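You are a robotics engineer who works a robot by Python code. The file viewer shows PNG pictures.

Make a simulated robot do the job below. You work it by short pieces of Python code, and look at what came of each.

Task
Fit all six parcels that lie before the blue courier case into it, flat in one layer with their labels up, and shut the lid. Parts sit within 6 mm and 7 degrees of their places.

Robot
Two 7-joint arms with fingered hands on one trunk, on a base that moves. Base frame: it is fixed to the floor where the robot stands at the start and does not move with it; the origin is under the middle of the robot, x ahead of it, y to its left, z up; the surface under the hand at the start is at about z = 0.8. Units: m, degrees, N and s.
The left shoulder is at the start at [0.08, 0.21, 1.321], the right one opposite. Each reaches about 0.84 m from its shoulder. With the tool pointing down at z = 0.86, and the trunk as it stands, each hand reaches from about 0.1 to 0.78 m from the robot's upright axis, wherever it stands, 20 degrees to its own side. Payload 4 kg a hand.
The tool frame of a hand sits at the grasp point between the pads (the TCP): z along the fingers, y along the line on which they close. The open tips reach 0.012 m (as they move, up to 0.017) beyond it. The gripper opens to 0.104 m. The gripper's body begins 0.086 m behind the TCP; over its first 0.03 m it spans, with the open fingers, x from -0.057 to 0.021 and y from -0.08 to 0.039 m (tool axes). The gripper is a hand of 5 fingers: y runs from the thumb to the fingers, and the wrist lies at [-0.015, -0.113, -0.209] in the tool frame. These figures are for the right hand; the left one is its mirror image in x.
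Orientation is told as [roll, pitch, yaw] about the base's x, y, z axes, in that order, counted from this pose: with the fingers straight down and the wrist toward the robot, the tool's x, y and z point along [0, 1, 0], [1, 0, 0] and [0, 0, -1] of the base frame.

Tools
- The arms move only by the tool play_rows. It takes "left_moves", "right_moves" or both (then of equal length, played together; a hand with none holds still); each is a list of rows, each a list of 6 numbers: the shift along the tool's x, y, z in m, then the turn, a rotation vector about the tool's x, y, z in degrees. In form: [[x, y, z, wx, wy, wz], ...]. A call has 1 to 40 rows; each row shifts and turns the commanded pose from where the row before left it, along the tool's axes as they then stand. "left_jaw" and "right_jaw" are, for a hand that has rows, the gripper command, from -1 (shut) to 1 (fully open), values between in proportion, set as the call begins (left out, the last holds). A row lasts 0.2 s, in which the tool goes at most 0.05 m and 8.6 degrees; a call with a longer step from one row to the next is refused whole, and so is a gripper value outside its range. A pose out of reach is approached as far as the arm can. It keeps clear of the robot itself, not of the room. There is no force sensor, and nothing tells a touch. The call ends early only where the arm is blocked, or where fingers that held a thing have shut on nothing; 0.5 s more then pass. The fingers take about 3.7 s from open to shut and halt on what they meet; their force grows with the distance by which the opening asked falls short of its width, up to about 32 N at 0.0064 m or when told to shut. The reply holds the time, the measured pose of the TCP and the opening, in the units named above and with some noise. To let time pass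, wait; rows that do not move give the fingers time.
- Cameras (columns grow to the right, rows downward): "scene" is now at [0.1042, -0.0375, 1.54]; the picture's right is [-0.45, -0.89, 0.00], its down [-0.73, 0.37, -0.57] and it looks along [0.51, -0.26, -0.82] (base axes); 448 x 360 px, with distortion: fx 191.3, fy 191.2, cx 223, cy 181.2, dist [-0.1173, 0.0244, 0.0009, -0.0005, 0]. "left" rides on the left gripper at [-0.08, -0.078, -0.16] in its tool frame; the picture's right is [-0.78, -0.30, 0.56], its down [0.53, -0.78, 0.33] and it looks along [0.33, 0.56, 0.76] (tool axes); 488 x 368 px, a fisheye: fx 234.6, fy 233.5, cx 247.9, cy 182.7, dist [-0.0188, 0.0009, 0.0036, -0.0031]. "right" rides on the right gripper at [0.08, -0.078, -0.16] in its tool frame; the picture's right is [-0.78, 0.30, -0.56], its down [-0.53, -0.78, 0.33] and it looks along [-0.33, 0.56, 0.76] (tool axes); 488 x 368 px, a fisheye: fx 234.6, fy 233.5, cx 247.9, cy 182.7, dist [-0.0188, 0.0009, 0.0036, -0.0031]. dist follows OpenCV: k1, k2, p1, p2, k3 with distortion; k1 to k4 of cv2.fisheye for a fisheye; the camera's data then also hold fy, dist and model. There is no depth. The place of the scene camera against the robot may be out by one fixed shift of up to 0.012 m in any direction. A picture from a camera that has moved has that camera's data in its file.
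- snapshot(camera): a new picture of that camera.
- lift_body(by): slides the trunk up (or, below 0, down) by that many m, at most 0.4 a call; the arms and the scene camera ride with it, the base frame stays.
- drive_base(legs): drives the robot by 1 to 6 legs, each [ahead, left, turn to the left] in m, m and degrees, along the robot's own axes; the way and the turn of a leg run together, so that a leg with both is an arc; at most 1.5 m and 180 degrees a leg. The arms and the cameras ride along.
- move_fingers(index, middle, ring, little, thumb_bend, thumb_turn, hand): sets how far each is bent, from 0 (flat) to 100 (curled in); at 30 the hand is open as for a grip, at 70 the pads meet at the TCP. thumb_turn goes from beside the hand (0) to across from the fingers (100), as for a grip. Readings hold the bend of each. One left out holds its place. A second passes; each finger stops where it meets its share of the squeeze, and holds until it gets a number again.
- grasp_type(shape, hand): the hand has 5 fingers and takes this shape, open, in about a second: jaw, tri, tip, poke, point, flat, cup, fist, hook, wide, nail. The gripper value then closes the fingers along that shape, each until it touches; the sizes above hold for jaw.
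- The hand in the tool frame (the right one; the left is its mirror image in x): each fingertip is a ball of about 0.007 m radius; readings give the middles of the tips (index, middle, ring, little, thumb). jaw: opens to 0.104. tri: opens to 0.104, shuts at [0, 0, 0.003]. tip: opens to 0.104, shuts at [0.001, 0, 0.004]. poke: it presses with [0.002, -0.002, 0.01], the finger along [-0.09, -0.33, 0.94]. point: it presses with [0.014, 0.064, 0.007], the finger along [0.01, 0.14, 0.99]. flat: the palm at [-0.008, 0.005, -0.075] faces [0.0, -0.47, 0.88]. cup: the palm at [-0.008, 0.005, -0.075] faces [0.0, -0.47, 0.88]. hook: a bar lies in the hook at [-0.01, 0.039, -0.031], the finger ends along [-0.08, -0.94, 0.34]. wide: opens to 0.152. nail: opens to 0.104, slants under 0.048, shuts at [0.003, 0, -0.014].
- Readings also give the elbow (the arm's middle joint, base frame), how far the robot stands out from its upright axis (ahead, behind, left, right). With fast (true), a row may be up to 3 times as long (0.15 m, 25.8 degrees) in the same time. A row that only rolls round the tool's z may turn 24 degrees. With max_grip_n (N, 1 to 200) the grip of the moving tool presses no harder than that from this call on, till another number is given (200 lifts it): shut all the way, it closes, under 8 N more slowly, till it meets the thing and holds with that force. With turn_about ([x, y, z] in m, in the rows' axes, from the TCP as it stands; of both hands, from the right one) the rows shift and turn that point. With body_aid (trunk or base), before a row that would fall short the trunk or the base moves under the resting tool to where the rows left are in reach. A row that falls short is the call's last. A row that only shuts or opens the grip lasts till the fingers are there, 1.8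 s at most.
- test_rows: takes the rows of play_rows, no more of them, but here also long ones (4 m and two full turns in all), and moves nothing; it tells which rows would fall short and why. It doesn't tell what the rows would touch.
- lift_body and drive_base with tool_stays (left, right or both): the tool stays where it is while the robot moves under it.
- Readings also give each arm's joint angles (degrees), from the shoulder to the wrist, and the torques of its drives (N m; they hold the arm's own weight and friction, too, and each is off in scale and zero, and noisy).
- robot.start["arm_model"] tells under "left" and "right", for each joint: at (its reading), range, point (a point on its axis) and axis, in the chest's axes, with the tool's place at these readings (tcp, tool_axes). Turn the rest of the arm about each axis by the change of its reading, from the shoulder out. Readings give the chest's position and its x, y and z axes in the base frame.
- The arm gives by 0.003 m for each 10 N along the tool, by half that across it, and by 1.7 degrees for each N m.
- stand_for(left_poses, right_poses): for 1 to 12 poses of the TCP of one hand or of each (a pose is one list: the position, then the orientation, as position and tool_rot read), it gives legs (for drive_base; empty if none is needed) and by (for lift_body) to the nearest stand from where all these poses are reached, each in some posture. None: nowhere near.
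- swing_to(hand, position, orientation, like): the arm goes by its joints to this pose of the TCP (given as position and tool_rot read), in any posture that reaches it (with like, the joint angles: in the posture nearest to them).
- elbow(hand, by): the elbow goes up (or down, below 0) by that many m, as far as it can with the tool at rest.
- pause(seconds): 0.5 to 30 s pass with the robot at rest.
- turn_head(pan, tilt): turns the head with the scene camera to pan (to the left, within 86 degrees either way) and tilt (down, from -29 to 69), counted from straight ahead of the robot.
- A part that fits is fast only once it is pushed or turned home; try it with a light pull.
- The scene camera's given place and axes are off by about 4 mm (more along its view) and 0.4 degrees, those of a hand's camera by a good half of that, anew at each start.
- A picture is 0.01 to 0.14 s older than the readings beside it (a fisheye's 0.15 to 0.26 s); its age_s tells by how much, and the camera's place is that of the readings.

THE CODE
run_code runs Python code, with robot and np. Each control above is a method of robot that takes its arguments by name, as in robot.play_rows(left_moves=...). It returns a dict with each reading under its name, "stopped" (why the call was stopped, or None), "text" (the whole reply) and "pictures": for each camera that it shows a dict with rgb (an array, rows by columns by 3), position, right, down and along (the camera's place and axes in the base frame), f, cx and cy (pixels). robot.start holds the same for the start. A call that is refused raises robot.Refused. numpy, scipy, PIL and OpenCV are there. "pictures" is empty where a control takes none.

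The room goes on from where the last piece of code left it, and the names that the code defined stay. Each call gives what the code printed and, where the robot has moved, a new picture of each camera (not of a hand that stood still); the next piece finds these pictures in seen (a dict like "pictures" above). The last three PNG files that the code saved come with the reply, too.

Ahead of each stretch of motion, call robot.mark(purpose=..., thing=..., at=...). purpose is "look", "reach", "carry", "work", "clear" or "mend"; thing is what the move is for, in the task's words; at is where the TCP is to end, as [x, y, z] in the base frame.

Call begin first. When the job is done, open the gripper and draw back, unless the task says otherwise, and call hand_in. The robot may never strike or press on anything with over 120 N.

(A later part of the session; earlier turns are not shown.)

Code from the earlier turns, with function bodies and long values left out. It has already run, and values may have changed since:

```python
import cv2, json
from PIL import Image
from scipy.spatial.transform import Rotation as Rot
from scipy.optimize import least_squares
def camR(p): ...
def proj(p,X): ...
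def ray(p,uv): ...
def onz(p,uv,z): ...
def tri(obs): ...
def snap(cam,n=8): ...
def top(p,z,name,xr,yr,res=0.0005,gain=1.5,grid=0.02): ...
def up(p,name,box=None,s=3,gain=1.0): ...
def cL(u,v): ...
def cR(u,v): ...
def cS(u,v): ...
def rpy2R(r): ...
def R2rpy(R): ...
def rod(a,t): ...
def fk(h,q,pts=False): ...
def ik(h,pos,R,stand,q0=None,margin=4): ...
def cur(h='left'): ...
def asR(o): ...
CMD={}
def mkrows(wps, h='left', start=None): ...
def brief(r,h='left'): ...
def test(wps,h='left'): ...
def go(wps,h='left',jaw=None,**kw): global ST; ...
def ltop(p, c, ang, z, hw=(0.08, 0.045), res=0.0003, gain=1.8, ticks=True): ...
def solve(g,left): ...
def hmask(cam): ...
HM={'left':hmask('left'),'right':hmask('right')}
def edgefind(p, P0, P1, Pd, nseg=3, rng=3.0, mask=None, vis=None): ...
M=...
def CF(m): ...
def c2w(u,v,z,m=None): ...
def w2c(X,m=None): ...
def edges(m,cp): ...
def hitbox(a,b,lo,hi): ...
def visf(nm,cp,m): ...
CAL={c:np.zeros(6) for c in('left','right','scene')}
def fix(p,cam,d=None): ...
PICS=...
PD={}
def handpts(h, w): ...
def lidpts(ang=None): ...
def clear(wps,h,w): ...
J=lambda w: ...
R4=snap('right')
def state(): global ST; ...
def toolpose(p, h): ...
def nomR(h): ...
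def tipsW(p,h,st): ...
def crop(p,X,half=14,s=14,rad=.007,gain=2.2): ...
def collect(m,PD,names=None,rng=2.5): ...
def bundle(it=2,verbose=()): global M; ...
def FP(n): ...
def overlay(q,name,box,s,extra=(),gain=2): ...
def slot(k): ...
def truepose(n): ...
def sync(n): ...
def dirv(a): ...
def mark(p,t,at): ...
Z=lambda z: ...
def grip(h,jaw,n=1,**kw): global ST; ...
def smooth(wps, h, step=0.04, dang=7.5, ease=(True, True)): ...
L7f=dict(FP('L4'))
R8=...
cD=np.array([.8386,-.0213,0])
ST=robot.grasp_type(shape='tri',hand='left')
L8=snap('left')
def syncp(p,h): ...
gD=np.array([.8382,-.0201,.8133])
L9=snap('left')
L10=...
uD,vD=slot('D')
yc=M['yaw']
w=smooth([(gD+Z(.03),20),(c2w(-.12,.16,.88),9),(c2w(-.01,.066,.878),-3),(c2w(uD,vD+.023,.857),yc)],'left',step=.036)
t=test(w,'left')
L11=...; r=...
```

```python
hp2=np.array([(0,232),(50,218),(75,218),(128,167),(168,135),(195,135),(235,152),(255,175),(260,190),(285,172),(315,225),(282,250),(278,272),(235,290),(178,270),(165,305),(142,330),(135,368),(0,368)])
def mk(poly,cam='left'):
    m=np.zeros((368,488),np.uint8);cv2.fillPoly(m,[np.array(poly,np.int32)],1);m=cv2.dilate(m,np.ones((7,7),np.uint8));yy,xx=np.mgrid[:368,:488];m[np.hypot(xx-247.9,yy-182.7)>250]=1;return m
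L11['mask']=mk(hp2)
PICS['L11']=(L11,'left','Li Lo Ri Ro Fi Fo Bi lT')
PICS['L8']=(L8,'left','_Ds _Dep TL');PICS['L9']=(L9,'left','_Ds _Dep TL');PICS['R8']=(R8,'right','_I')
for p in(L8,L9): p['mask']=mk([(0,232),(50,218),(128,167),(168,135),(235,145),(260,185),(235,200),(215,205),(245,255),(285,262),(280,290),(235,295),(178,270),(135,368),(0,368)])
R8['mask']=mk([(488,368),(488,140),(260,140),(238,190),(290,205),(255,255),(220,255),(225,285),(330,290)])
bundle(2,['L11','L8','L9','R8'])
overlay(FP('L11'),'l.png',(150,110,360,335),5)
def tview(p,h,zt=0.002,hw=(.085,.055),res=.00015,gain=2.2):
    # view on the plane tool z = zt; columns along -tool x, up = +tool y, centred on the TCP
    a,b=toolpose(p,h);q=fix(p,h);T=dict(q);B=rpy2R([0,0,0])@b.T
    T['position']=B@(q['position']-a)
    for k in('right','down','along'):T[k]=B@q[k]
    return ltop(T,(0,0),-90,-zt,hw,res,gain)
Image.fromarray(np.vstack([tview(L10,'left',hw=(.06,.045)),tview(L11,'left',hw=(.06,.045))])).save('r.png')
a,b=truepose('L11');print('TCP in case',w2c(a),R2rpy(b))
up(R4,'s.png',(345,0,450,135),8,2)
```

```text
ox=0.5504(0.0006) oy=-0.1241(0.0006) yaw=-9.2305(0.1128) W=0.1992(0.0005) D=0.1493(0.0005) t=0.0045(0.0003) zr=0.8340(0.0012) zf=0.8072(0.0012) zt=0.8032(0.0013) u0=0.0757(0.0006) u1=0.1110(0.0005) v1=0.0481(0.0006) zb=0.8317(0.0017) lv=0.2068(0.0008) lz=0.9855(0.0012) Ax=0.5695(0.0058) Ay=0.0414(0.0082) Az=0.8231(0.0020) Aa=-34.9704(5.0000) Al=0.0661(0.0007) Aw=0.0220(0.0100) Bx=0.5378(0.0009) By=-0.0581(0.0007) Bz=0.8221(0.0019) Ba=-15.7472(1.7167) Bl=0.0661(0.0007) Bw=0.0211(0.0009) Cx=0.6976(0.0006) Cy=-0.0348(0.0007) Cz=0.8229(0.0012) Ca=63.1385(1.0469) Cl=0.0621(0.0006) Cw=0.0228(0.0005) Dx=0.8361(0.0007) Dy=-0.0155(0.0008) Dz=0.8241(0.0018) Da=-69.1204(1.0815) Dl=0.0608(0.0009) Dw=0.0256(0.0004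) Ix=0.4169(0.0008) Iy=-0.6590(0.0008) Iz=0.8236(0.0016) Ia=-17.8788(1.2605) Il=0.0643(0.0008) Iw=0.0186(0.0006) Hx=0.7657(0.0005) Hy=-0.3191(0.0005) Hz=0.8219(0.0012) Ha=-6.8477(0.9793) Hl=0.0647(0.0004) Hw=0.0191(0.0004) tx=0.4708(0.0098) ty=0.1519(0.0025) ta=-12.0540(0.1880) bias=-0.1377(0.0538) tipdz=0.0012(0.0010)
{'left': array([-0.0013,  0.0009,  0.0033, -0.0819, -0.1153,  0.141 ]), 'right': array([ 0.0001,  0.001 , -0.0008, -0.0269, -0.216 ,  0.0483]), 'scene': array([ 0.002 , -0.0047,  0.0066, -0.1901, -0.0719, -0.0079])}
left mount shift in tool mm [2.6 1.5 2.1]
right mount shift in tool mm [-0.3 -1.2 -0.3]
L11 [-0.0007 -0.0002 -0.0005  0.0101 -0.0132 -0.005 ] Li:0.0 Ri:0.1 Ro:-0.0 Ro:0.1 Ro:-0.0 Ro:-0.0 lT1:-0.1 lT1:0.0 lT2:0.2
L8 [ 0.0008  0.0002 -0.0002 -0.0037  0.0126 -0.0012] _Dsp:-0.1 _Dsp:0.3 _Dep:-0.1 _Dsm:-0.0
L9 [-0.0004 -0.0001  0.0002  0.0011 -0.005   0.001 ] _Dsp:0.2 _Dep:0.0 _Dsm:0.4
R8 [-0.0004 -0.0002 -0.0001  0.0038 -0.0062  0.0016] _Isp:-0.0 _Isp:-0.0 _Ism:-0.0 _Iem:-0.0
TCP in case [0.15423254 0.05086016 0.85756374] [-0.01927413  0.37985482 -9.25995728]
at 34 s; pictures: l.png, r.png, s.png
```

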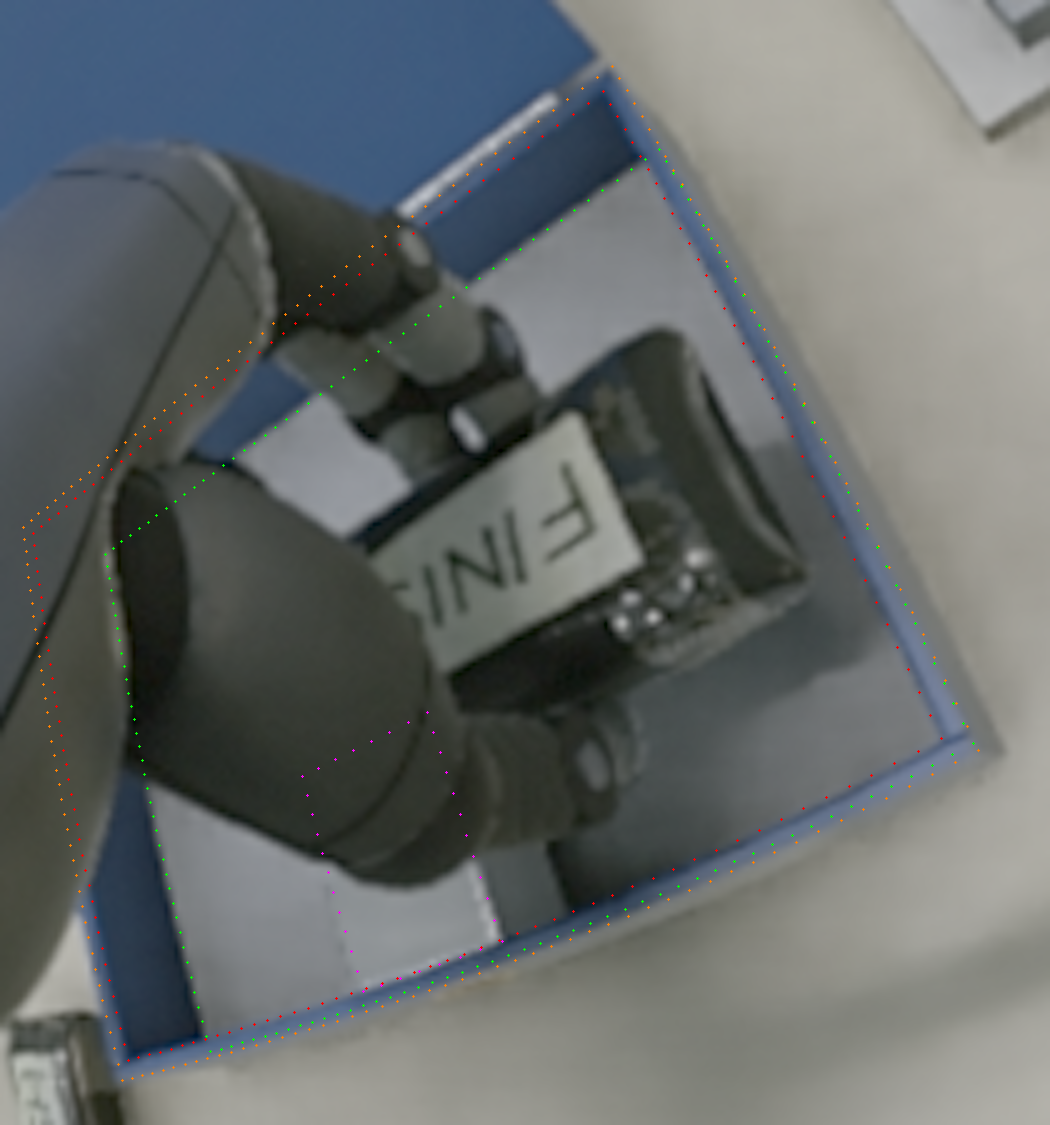

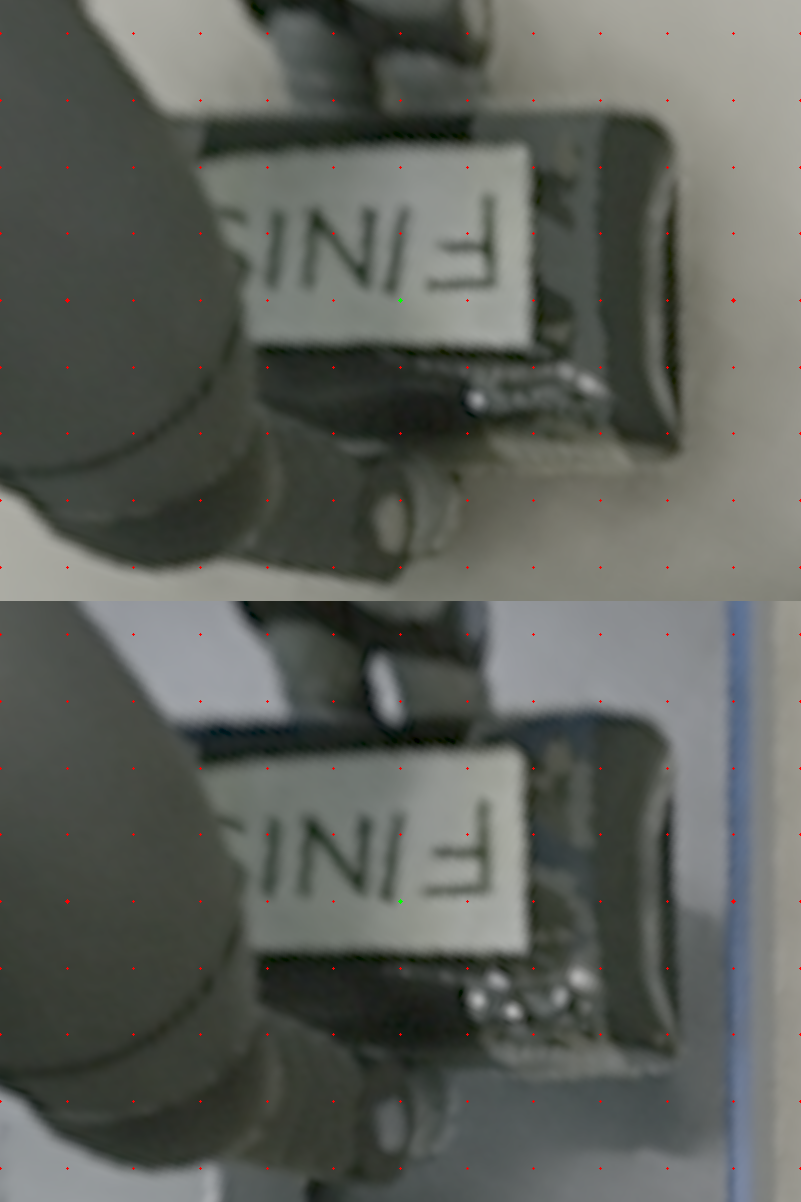

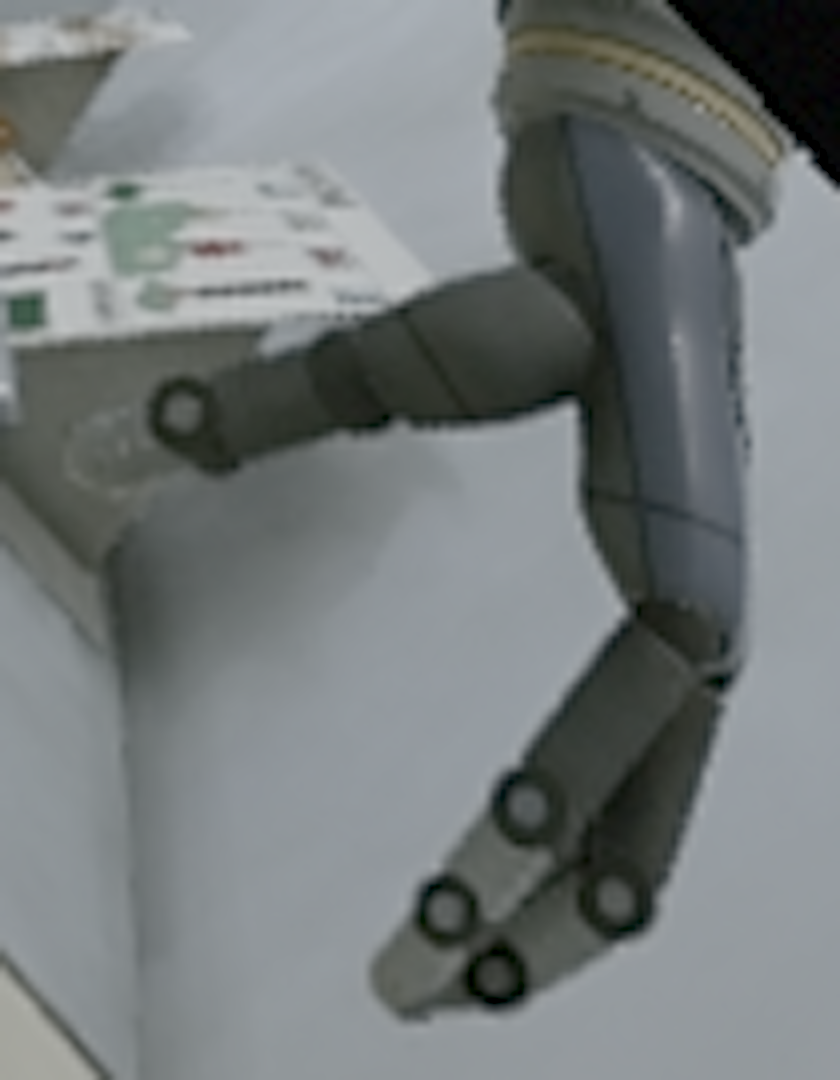

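```python
yc=M['yaw'];sync('L11')
def tippose(u,v,z,yaw,th,tip):
    R=rpy2R([0,0,yaw])@Rot.from_euler('x',th,degrees=True).as_matrix();return (c2w(u,v,z)-R@np.array(tip),R,.049,8.55)
pD=c2w(.155,.0525,.8163)
w=[(pD+Z(.032),yc-1.2),(pD+Z(.02),yc-1.2),(pD+Z(.009),yc-1.2),(pD+Z(.003),yc-1.2),(pD,yc-1.2)]
tip=(0,.032,.004)
w2=[tippose(.155,v,z,y,th,tip) for v,z,y,th in [(.084,.8128,yc-1,3.5),(.0825,.8137,yc-.6,11),(.0805,.8145,yc-.2,19),(.075,.815,yc,25),(.066,.815,yc,26),(.058,.815,yc,26),(.0535,.815,yc,26)]]
t=test(w+w2,'left')
if 'every row' in t:
    mark('carry','parcel',pD)
    r=go(w,'left')
    L12=snap('left')
    if not r['stopped'] and abs(r['left_position'][2]-pD[2])<.003:
        grip('left',J(.050))
    L13=snap('left')
    Image.fromarray(np.hstack([up(L12,None,(180,130,380,330),4,2),up(L13,None,(180,130,380,330),4,2)])).save('l.png')
```

```text
sync mm [1.6 0.2 0.6]
12 rows: every row is in reach
left fingertips at the last pose, as now bent (base frame): [[0.569, -0.293, 0.815], [0.572, -0.276, 0.815], [0.577, -0.261, 0.891], [0.58, -0.249, 0.896], [0.521, -0.277, 0.84]]
t 35.0 stopped None pos [0.5764, -0.2867, 0.8192] rot [-0.1, 0.0, -10.6] w 0.0397 
 q [7.3, 14.4, -69.3, 94.6, -20.6, -84.9, 67.2] elbow [0.4155, 0.0366, 0.9581] chest [0.2145, -0.1535, 1.2502] 
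 tq [-0.17, 4.03, 0.79, 3.98, 0.0, 0.08, -0.13] bend [55.0, 56.0, 100.0, 100.0, 55.0, 100.0] 
 tips [[-0.0097, 0.0259, 0.0048], [0.0084, 0.0261, 0.0041], [0.0248, -0.0042, -0.0659], [0.037, -0.0057, -0.0717], [0.0014, -0.03, 0.0038]]
 err mm [-0.9 -1.2  2.9]
t 36.3 stopped None pos [0.5765, -0.2872, 0.8187] rot [-0.1, 0.0, -10.7] w 0.0508 
 q [7.2, 14.4, -69.3, 94.5, -20.6, -84.8, 67.2] elbow [0.4155, 0.0366, 0.9581] chest [0.2146, -0.1537, 1.25] 
 tq [0.41, 3.59, 0.61, 3.9, -0.09, -0.02, -0.15] bend [52.0, 52.0, 100.0, 100.0, 50.0, 100.0] 
 tips [[-0.0083, 0.0317, 0.0043], [0.0095, 0.031, 0.0029], [0.0248, -0.0042, -0.0659], [0.037, -0.0057, -0.0717], [0.0002, -0.0343, 0.0026]]
at 36 s; pictures: scene, left, l.png
```

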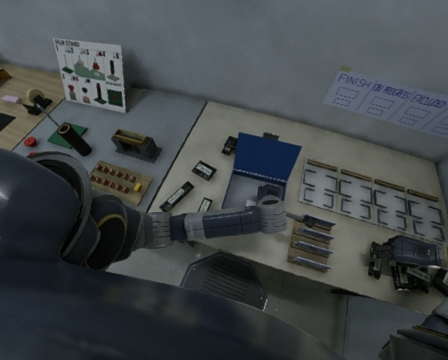

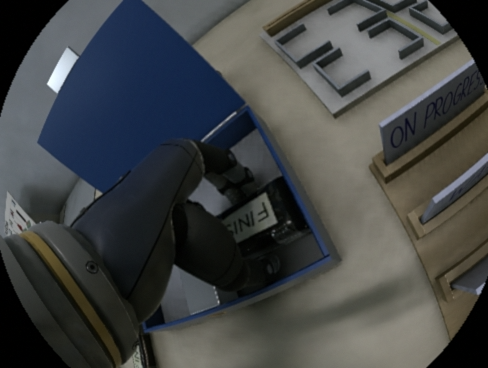

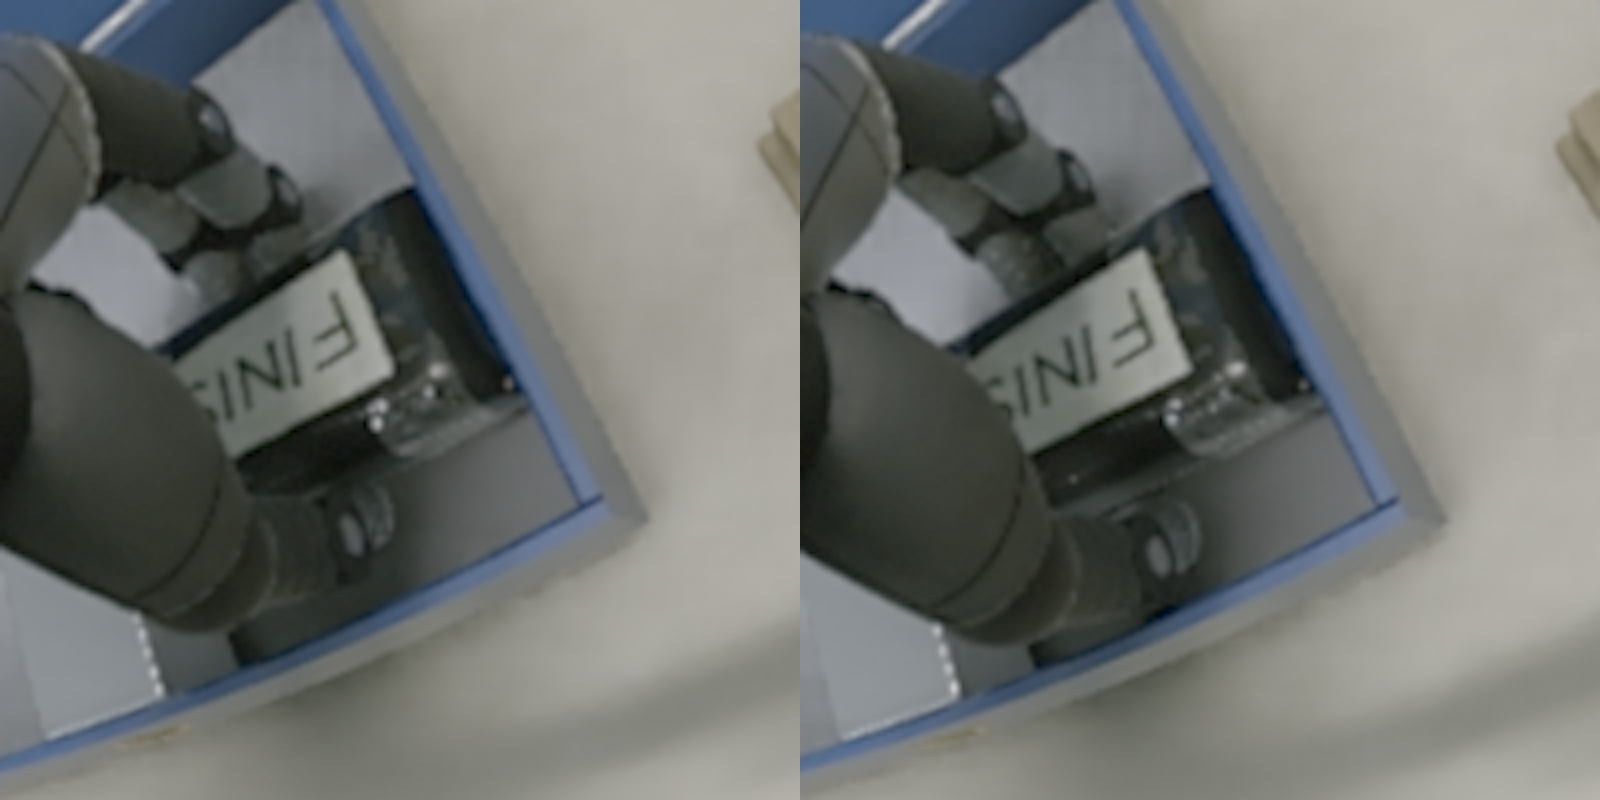

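```python
def locate(n,p,cam,sel,verbose=True):
    PICS[n]=(p,cam,sel);PD[n]=np.zeros(6)
    for rng in (4.5,2.5,2.5):
        ob=collect(M,PD,[n],rng)[n]
        if not ob: break
        def f(x,det=False):
            q=fix(p,cam,CAL[cam]+x);E=edges(M,q['position'])
            X=np.array([E[o[0]][0]+(E[o[0]][1]-E[o[0]][0])*o[1] for o in ob])
            e=((proj(q,X)-np.array([o[2] for o in ob]))*np.array([o[3] for o in ob])).sum(1)+M['bias'];z=e/(.3 if rng<3 else 1.)
            if det: return ' '.join('%s:%.1f'%(o[0],v) for o,v in zip(ob,e))
            dw=camR(p).T@x[:3]
            return np.r_[np.sign(z)*np.sqrt(np.log1p(z*z)),dw/([.0013,.0013,.0007] if cam!='scene' else [.003]*3),x[3:]/.06]
        PD[n]=least_squares(f,PD[n],x_scale=[.001]*3+[.06]*3).x
    if verbose and ob: print(n,(camR(p).T@PD[n][:3]*1000).round(1),PD[n][3:].round(2),f(PD[n],True))
    if cam!='scene':
        a,b=truepose(n);print('TCP in case',w2c(a).round(4),R2rpy(b).round(2),'cmd',w2c(CMD[cam][0]).round(4))
SZ={'A':(.033,.142),'H':(.033,.106),'I':(.118,.033),'B':(.033,.094),'C':(.082,.057),'D':(.082,.045)}
def cview(q,z=None,res=.0002,gain=2.2,slots='ABCDHI'):
    z=M['zf']+.011 if z is None else z
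    c=c2w(M['W']/2,M['D']/2,0);hw=(M['W']/2+.02,M['D']/2+.02)
    im=ltop(q,c,M['yaw']-90,z,hw,res,gain,ticks=False)
    px=lambda u,v:(int(round((u+.02)/res)),int(round((M['D']+.02-v)/res)))
    cv2.rectangle(im,px(0,0),px(M['W'],M['D']),(255,0,0),1);cv2.rectangle(im,px(M['u0'],0),px(M['u1'],M['v1']),(255,0,255),1)
    for k in slots:
        u,v=slot(k);a,b=SZ[k];cv2.rectangle(im,px(u-a/2,v-b/2),px(u+a/2,v+b/2),(255,255,0),1)
    for u in np.arange(0,.201,.01):
        for v in np.arange(0,.151,.01): cv2.circle(im,px(u,v),2 if (round(u*100)%5==0 and round(v*100)%5==0) else 1,(0,255,0),-1)
    return im
L13['mask']=mk(hp2)
locate('L13',L13,'left','Ri Ro Fi Fo Bi lT kL')
Image.fromarray(cview(FP('L13'))).save('l.png')
overlay(FP('L13'),'r.png',(130,90,360,345),5)
```

```text
L13 [ 2.6  0.6 -0.4] [ 0.01  0.01 -0.  ] Ro:0.0 Ro:0.0 Ro:-0.1 Ro:-0.1 Fo1:-0.2 Fo1:0.1 Fo2:-0.0 lT1:-0.1 lT1:-0.1 lT2:0.1
TCP in case [0.1563 0.0546 0.816 ] [ -0.17   0.01 -10.6 ] cmd [0.155  0.0525 0.8163]
at 36 s; pictures: l.png, r.png
```

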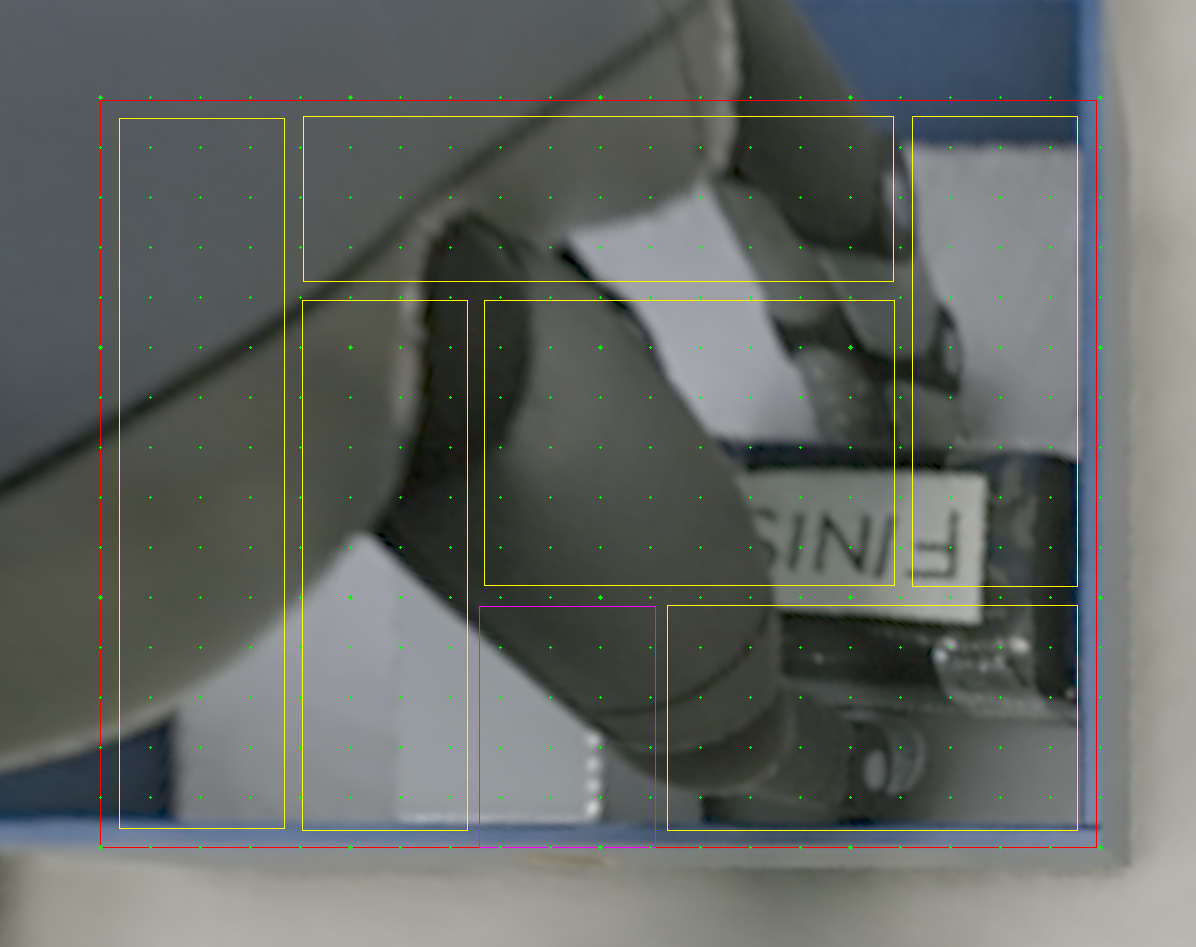

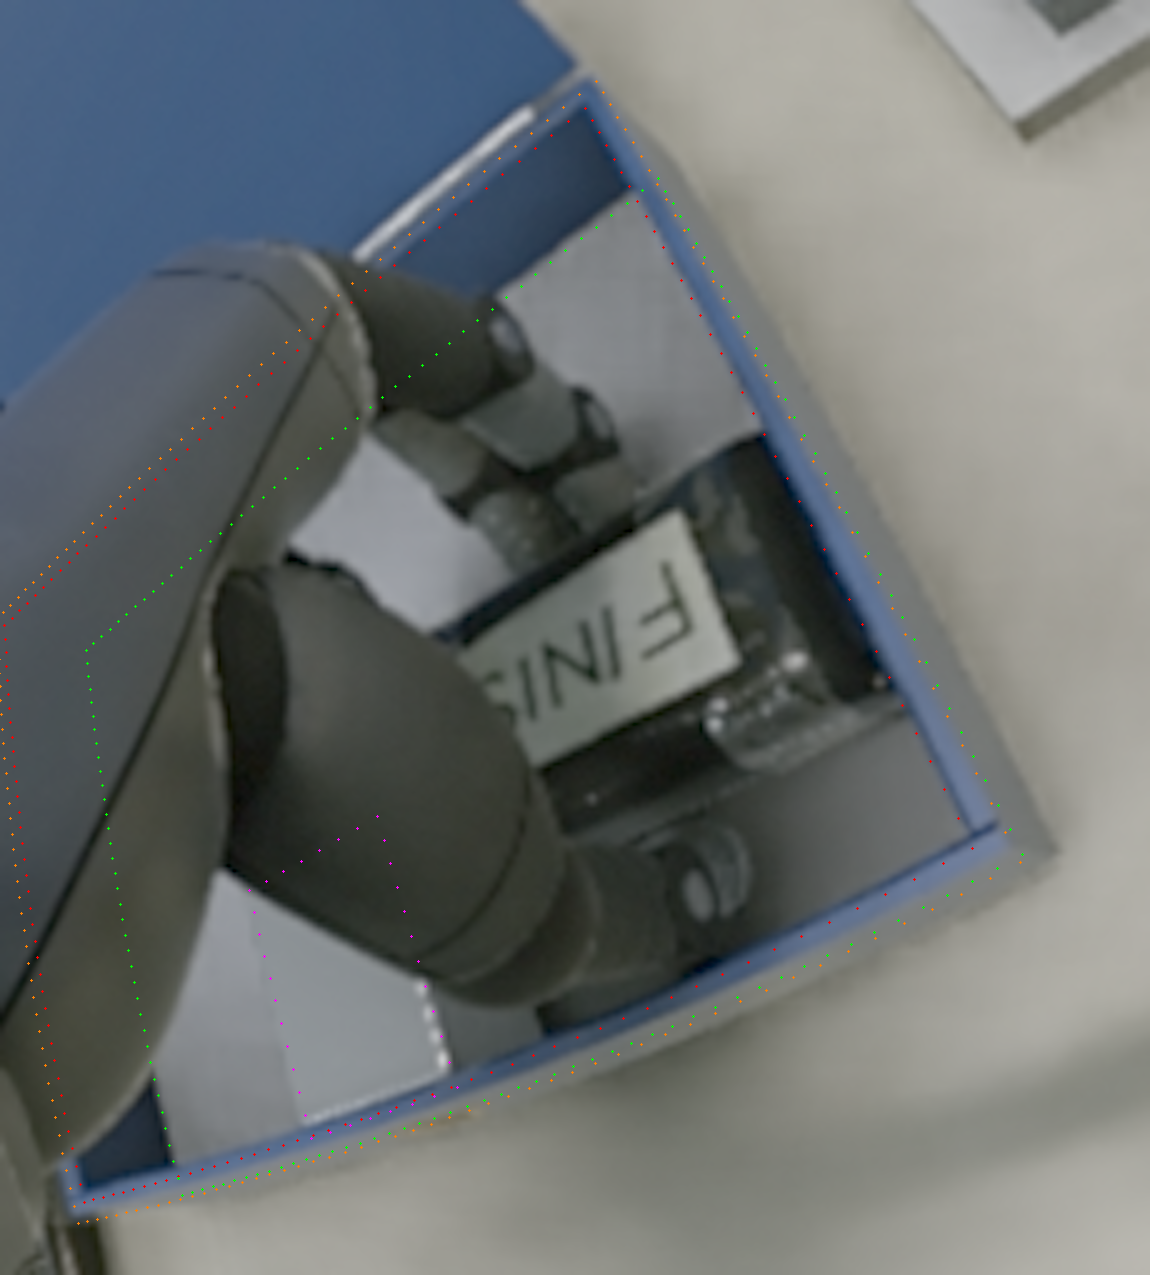

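```python
def inner_edges(cp):
    o,eu,ev=CF(M);cu,cv,cz=w2c(cp);W,D=M['W'],M['D'];E={};zf,zr=M['zf'],M['zr']
    z=zf if cu>0 else zr;E['Li']=(c2w(0,.004,z),c2w(0,D-.004,z),eu)
    z=zf if cu<W else zr;E['Ri']=(c2w(W,.004,z),c2w(W,D-.004,z),-eu)
    z=zf if cv>0 else zr;E['Fi']=(c2w(.004,0,z),c2w(W-.004,0,z),ev)
    z=zf if cv<D else zr;E['Bi']=(c2w(.004,D,z),c2w(W-.004,D,z),-ev)
    return E
def locate(n,p,cam,skip=(),verbose=True):
    PICS2[n]=(p,cam);PD[n]=np.zeros(6)
    f_=p['rgb'][...,0]-.92*p['rgb'][...,2];pb=dict(p);pb['rgb']=np.repeat(f_[...,None],3,2)
    for rng in (5,2.5,2.5):
        q=fix(pb,cam,CAL[cam]+PD[n]);ob=[]
        for nm,(a,b,d) in inner_edges(q['position']).items():
            if nm in skip: continue
            for o in edgefind(q,a,b,d,int(np.linalg.norm(b-a)/(.012 if cam!='scene' else .03)),rng,p.get('mask',HM.get(cam)),visf(nm,q['position'],M)): ob.append((nm,a+(b-a)*o[0],o[1],o[2]))
        if not ob: break
        def f(x,det=False):
            q=fix(p,cam,CAL[cam]+x)
            e=((proj(q,np.array([o[1] for o in ob]))-np.array([o[2] for o in ob]))*np.array([o[3] for o in ob])).sum(1);z=e/(.5 if rng<3 else 1.)
            if det: return ' '.join('%s:%.1f'%(o[0],v) for o,v in zip(ob,e))
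            dw=camR(p).T@x[:3]
            return np.r_[np.sign(z)*np.sqrt(np.log1p(z*z)),dw/([.0015,.0015,.001] if cam!='scene' else [.003]*3),x[3:]/.06]
        PD[n]=least_squares(f,PD[n],x_scale=[.001]*3+[.06]*3).x
    if verbose and ob: print(n,(camR(p).T@PD[n][:3]*1000).round(1),PD[n][3:].round(2),f(PD[n],True))
    if cam!='scene':
        a,b=truepose(n);print('TCP in case',w2c(a).round(4),R2rpy(b).round(2),'cmd',w2c(CMD[cam][0]).round(4),'read',w2c(ST[cam+'_position']).round(4))
PICS2={}
def FP(n):
    e=PICS2.get(n) or PICS[n];return fix(e[0],e[1],CAL[e[1]]+PD.get(n,0))
def truepose(n):
    e=PICS2.get(n) or PICS[n];return toolpose(fix(e[0],e[1],PD[n]),e[1])
def sync(n):
    h=(PICS2.get(n) or PICS[n])[1];p=truepose(n)[0];print('sync mm',((p-CMD[h][0])*1000).round(1));CMD[h]=(p,CMD[h][1])
del PICS['L13']
locate('L11b',L11,'left');locate('L13',L13,'left')
Image.fromarray(cview(FP('L13'))).save('l.png')
overlay(FP('L13'),'r.png',(130,90,360,345),5)
```

```text
L11b [ 0.9  0.6 -0.1] [-0.01 -0.01 -0.01] Li:0.1 Li:-0.1 Ri:-0.2 Ri:-0.1 Ri:-0.2 Ri:-0.1 Ri:0.0 Ri:0.2 Ri:0.3 Ri:0.1 Ri:0.1 Fi:-0.2 Fi:-0.1 Fi:0.2 Fi:-0.1 Fi:0.1 Fi:0.2 Fi:0.1 Bi:0.0 Bi:0.0
TCP in case [0.1537 0.0515 0.8565] [-0.02  0.39 -9.24] cmd [0.155  0.0525 0.8163] read [0.1568 0.0519 0.8187]
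L13 [ 1.1  1.3 -0.3] [-0.01 -0.   -0.01] Ri:0.0 Ri:0.1 Fi:-0.3 Fi:-0.1 Fi:0.7 Fi:0.3 Fi:-0.0 Fi:-0.0 Bi:0.5
TCP in case [0.1558 0.0531 0.8161] [ -0.15   0.02 -10.58] cmd [0.155  0.0525 0.8163] read [0.1568 0.0519 0.8187]
at 36 s; pictures: l.png, r.png
```

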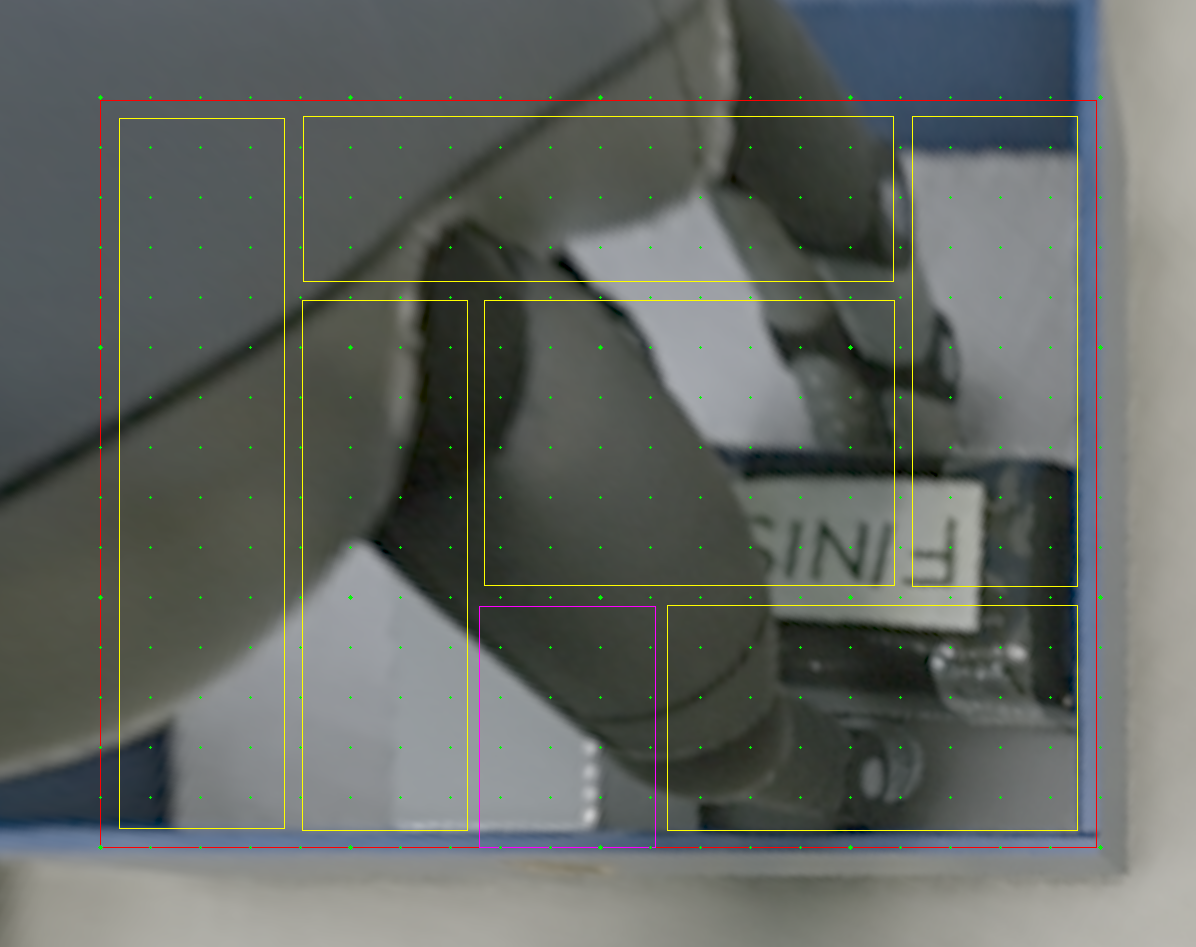

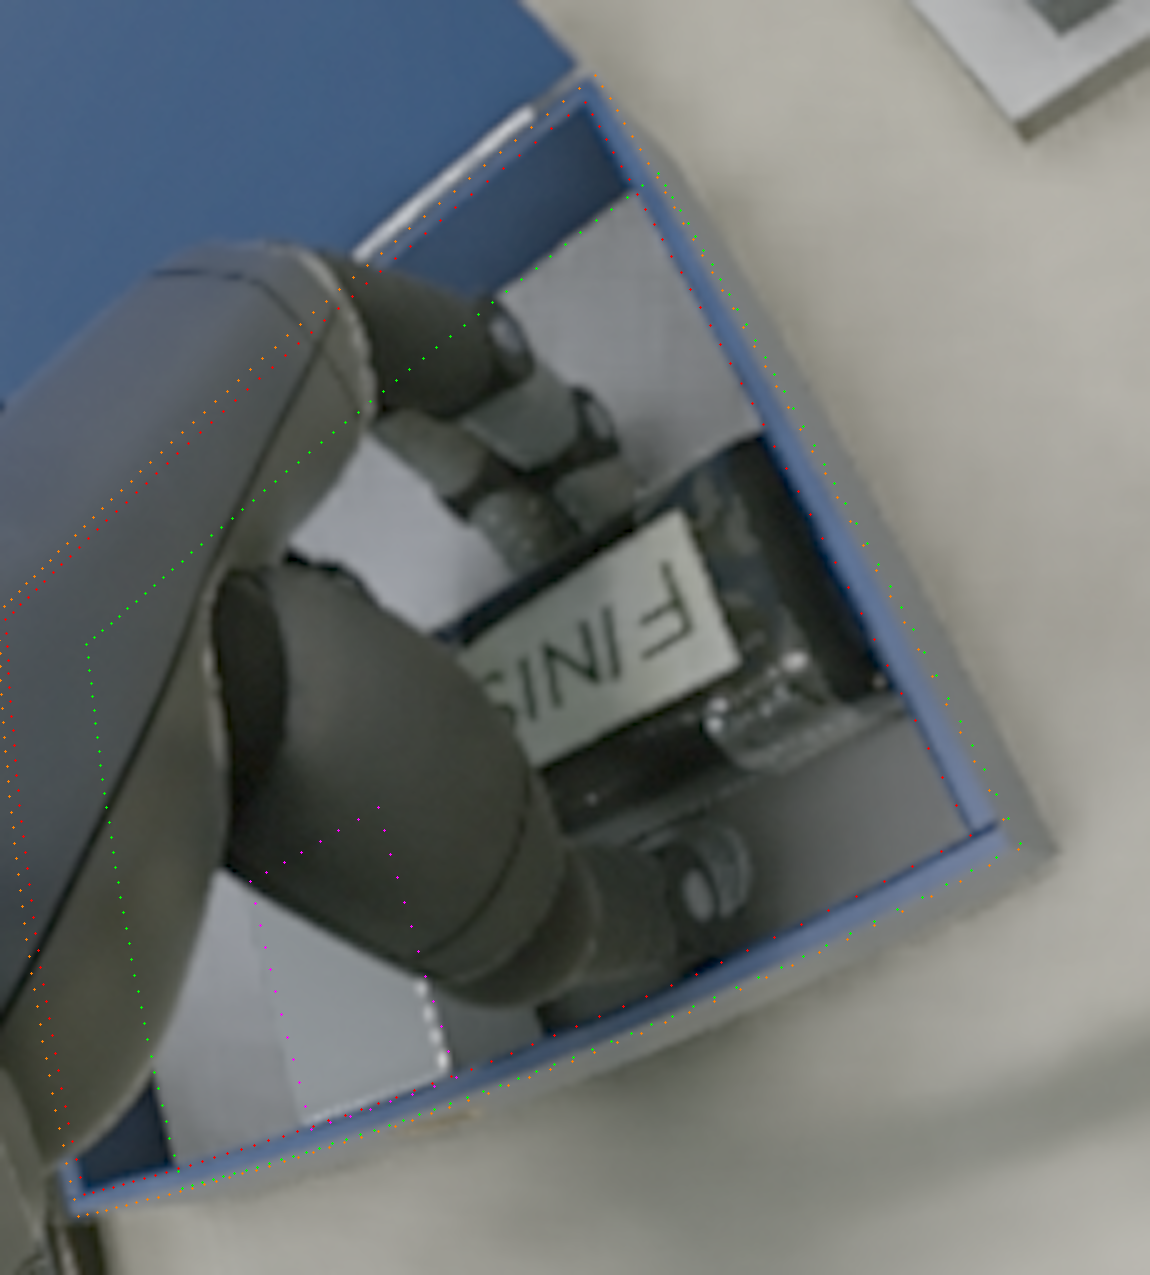

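```python
tip=(0,.0315,.004)
w2=[tippose(.1545,v,z,y,th,tip) for v,z,y,th in [(.0835,.8155,yc-1,3.5),(.0825,.817,yc-.6,11),(.0805,.8178,yc-.2,19),(.075,.818,yc,25),(.066,.818,yc,26),(.058,.818,yc,26),(.0535,.818,yc,26)]]
mark('work','parcel',w2[-1][0])
r=go(w2,'left')
L14=snap('left');L14['mask']=mk(hp2)
locate('L14',L14,'left')
Image.fromarray(cview(FP('L14'))).save('l.png')
overlay(FP('L14'),'r.png',(130,90,360,345),5)
```

```text
t 38.8 stopped None pos [0.5506, -0.2803, 0.8335] rot [0.3, 26.0, -9.1] w 0.0508 
 q [-0.8, 26.0, -54.2, 90.4, 11.5, -100.2, 61.9] elbow [0.4636, 0.0109, 0.974] chest [0.2155, -0.1545, 1.25] 
 tq [0.13, 7.51, 1.36, 5.67, -0.23, 0.15, -0.09] bend [50.0, 51.0, 99.0, 100.0, 50.0, 100.0] 
 tips [[-0.0086, 0.0323, 0.0042], [0.0087, 0.0321, 0.0034], [0.0248, -0.006, -0.0605], [0.037, -0.0079, -0.0659], [-0.0003, -0.034, 0.003]]
 err mm [-1.6  0.7 -1.9]
L14 [-0.4  2.  -0. ] [-0.01 -0.   -0.  ] Ri:-0.0 Ri:-0.0 Ri:-0.0 Ri:0.1 Ri:0.1 Bi:0.0 Bi:0.0 Bi:0.0 Bi:0.0
TCP in case [0.1536 0.0249 0.8328] [ 0.18 26.11 -9.15] cmd [0.1545 0.0269 0.8354] read [0.1541 0.0253 0.8335]
at 39 s; pictures: scene, left, l.png, r.png
```

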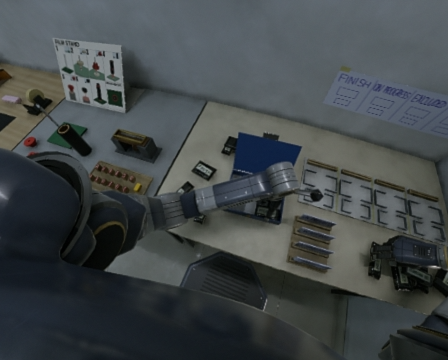

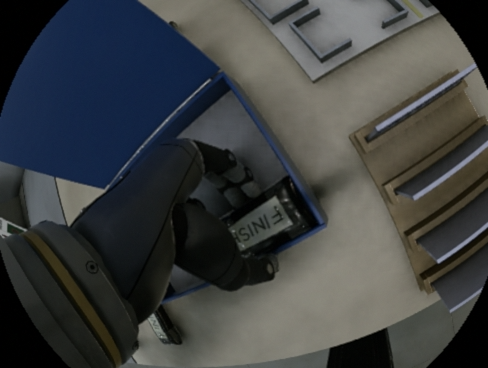

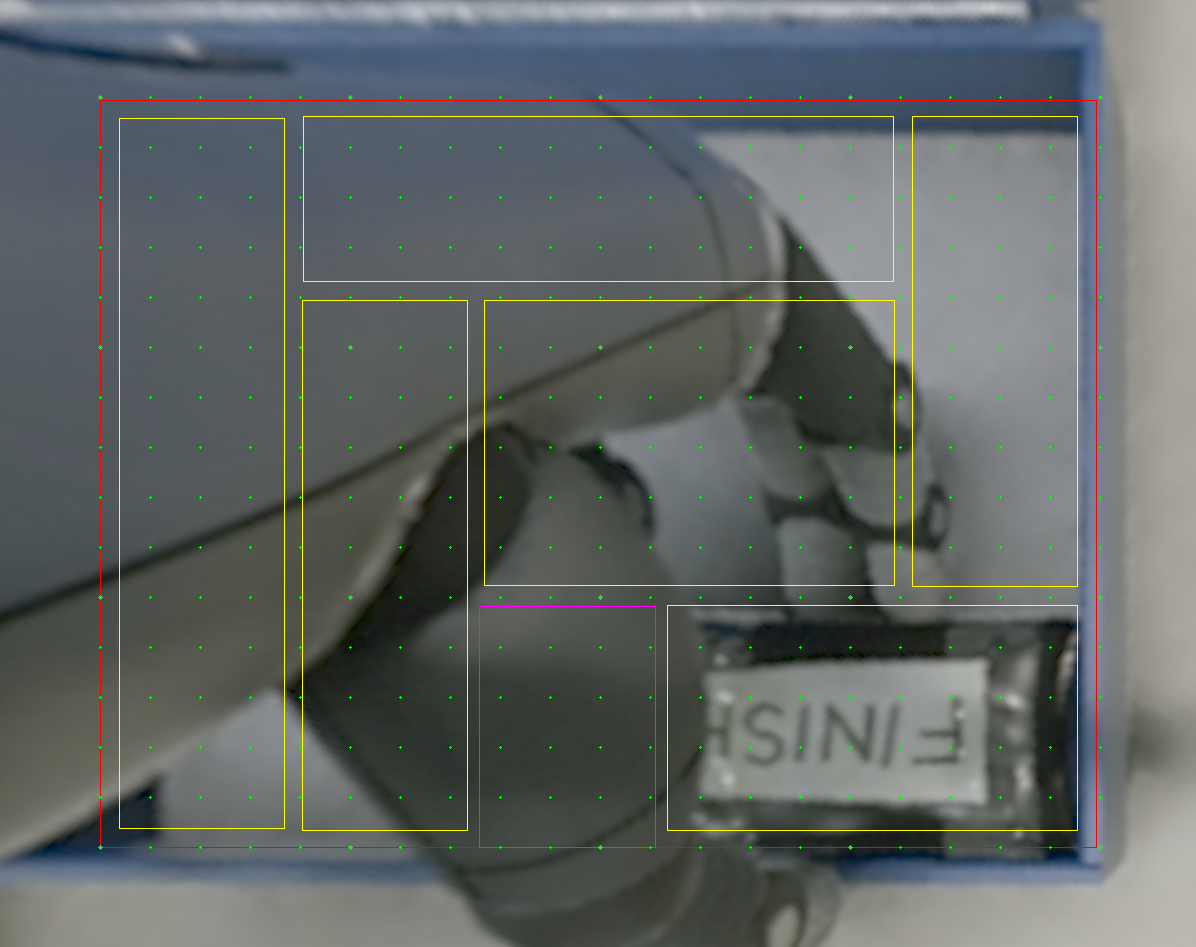

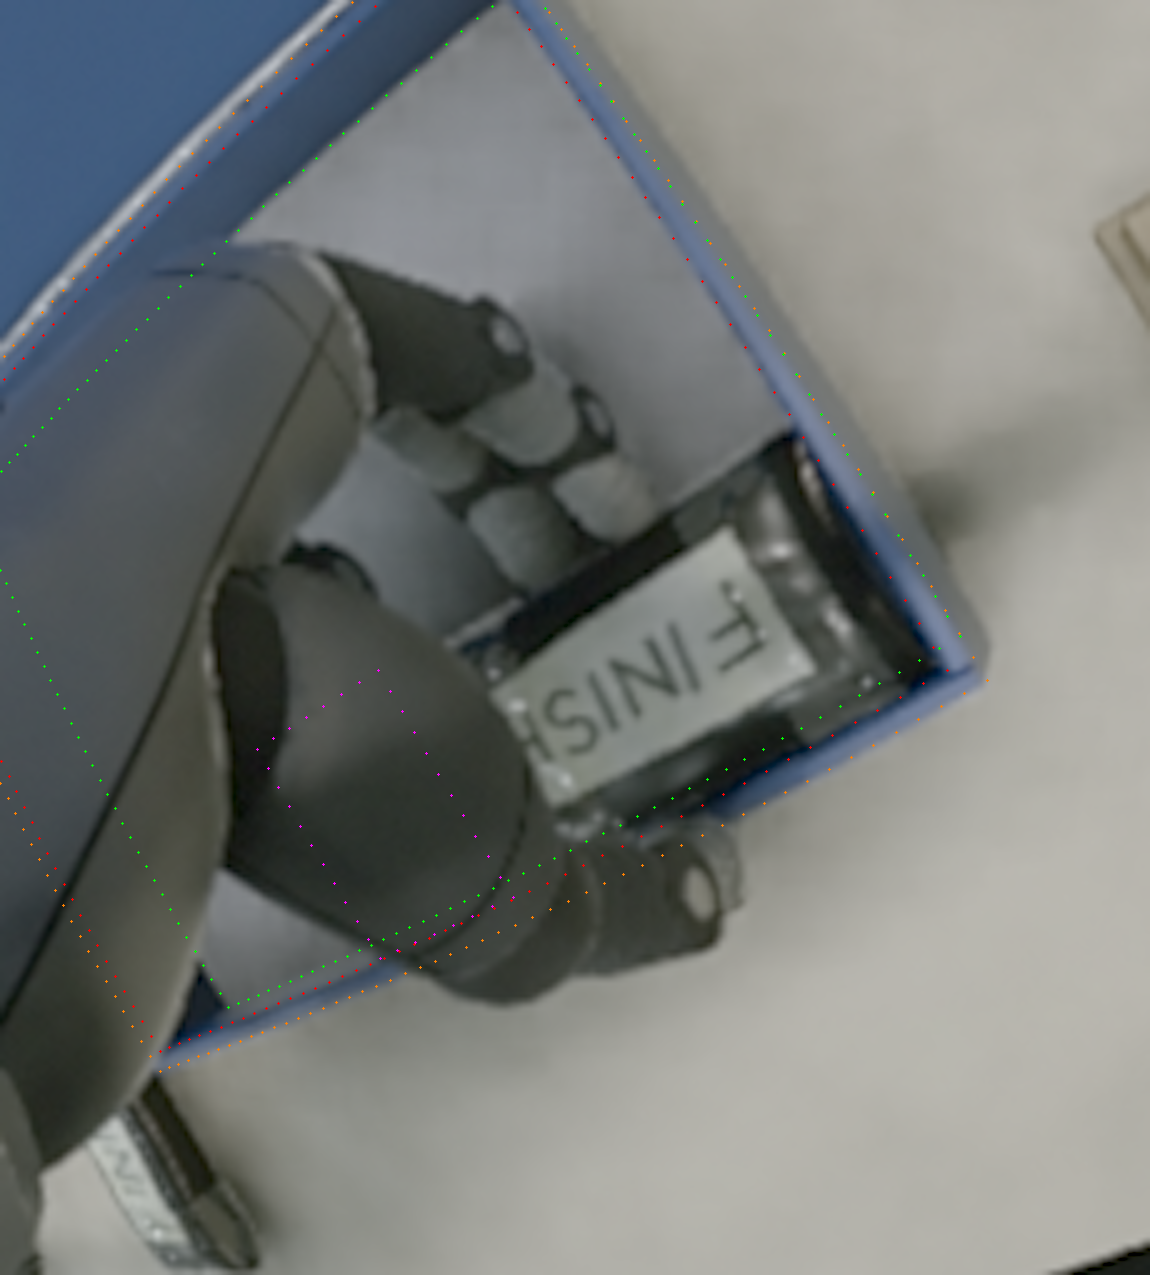

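```python
rows=[]
for k,c,a,vs in [('A',(.570,.041),-35,['L0','S3']),('B',(.533,-.057),-15.7,['L0','S3']),('C',(.698,-.035),63.5,['L2','L1'])]:
    rows.append(np.hstack([ltop(FP(v),c,a,.8125,(.08,.035),.0002) for v in vs]))
Image.fromarray(np.vstack(rows)).save('l.png')
sync('L14')
p0,R0c=CMD['left'];cA=np.array([.570,.041,0])
w=smooth([(p0+Z(.035)+.005*dirv(yc),[0,22,yc-3]),(c2w(.03,.03,.885),[0,8,-65]),(cA+Z(.85),[0,0,-125])],'left')
t=test(w+[(cA+Z(.8135),-125)],'left');clear(w,'left',.05)
```

```text
sync mm [-1.9  1.3 -2.6]
21 rows: every row is in reach
left fingertips at the last pose, as now bent (base frame): [[0.544, 0.019, 0.81], [0.557, 0.009, 0.811], [0.593, 0.03, 0.875], [0.604, 0.025, 0.88], [0.589, 0.068, 0.811]]
lid clearance mm [(58, 9), (63, 9), (64, 9), (66, 9), (68, 8), (70, 8), (73, 20), (74, 20), (77, 20), (80, 20), (85, 20), (89, 20), (95, 20), (102, 20), (112, 20), (126, 20), (142, 20), (157, 20), (168, 20), (173, 20)]
at 39 s; pictures: scene, l.png
```

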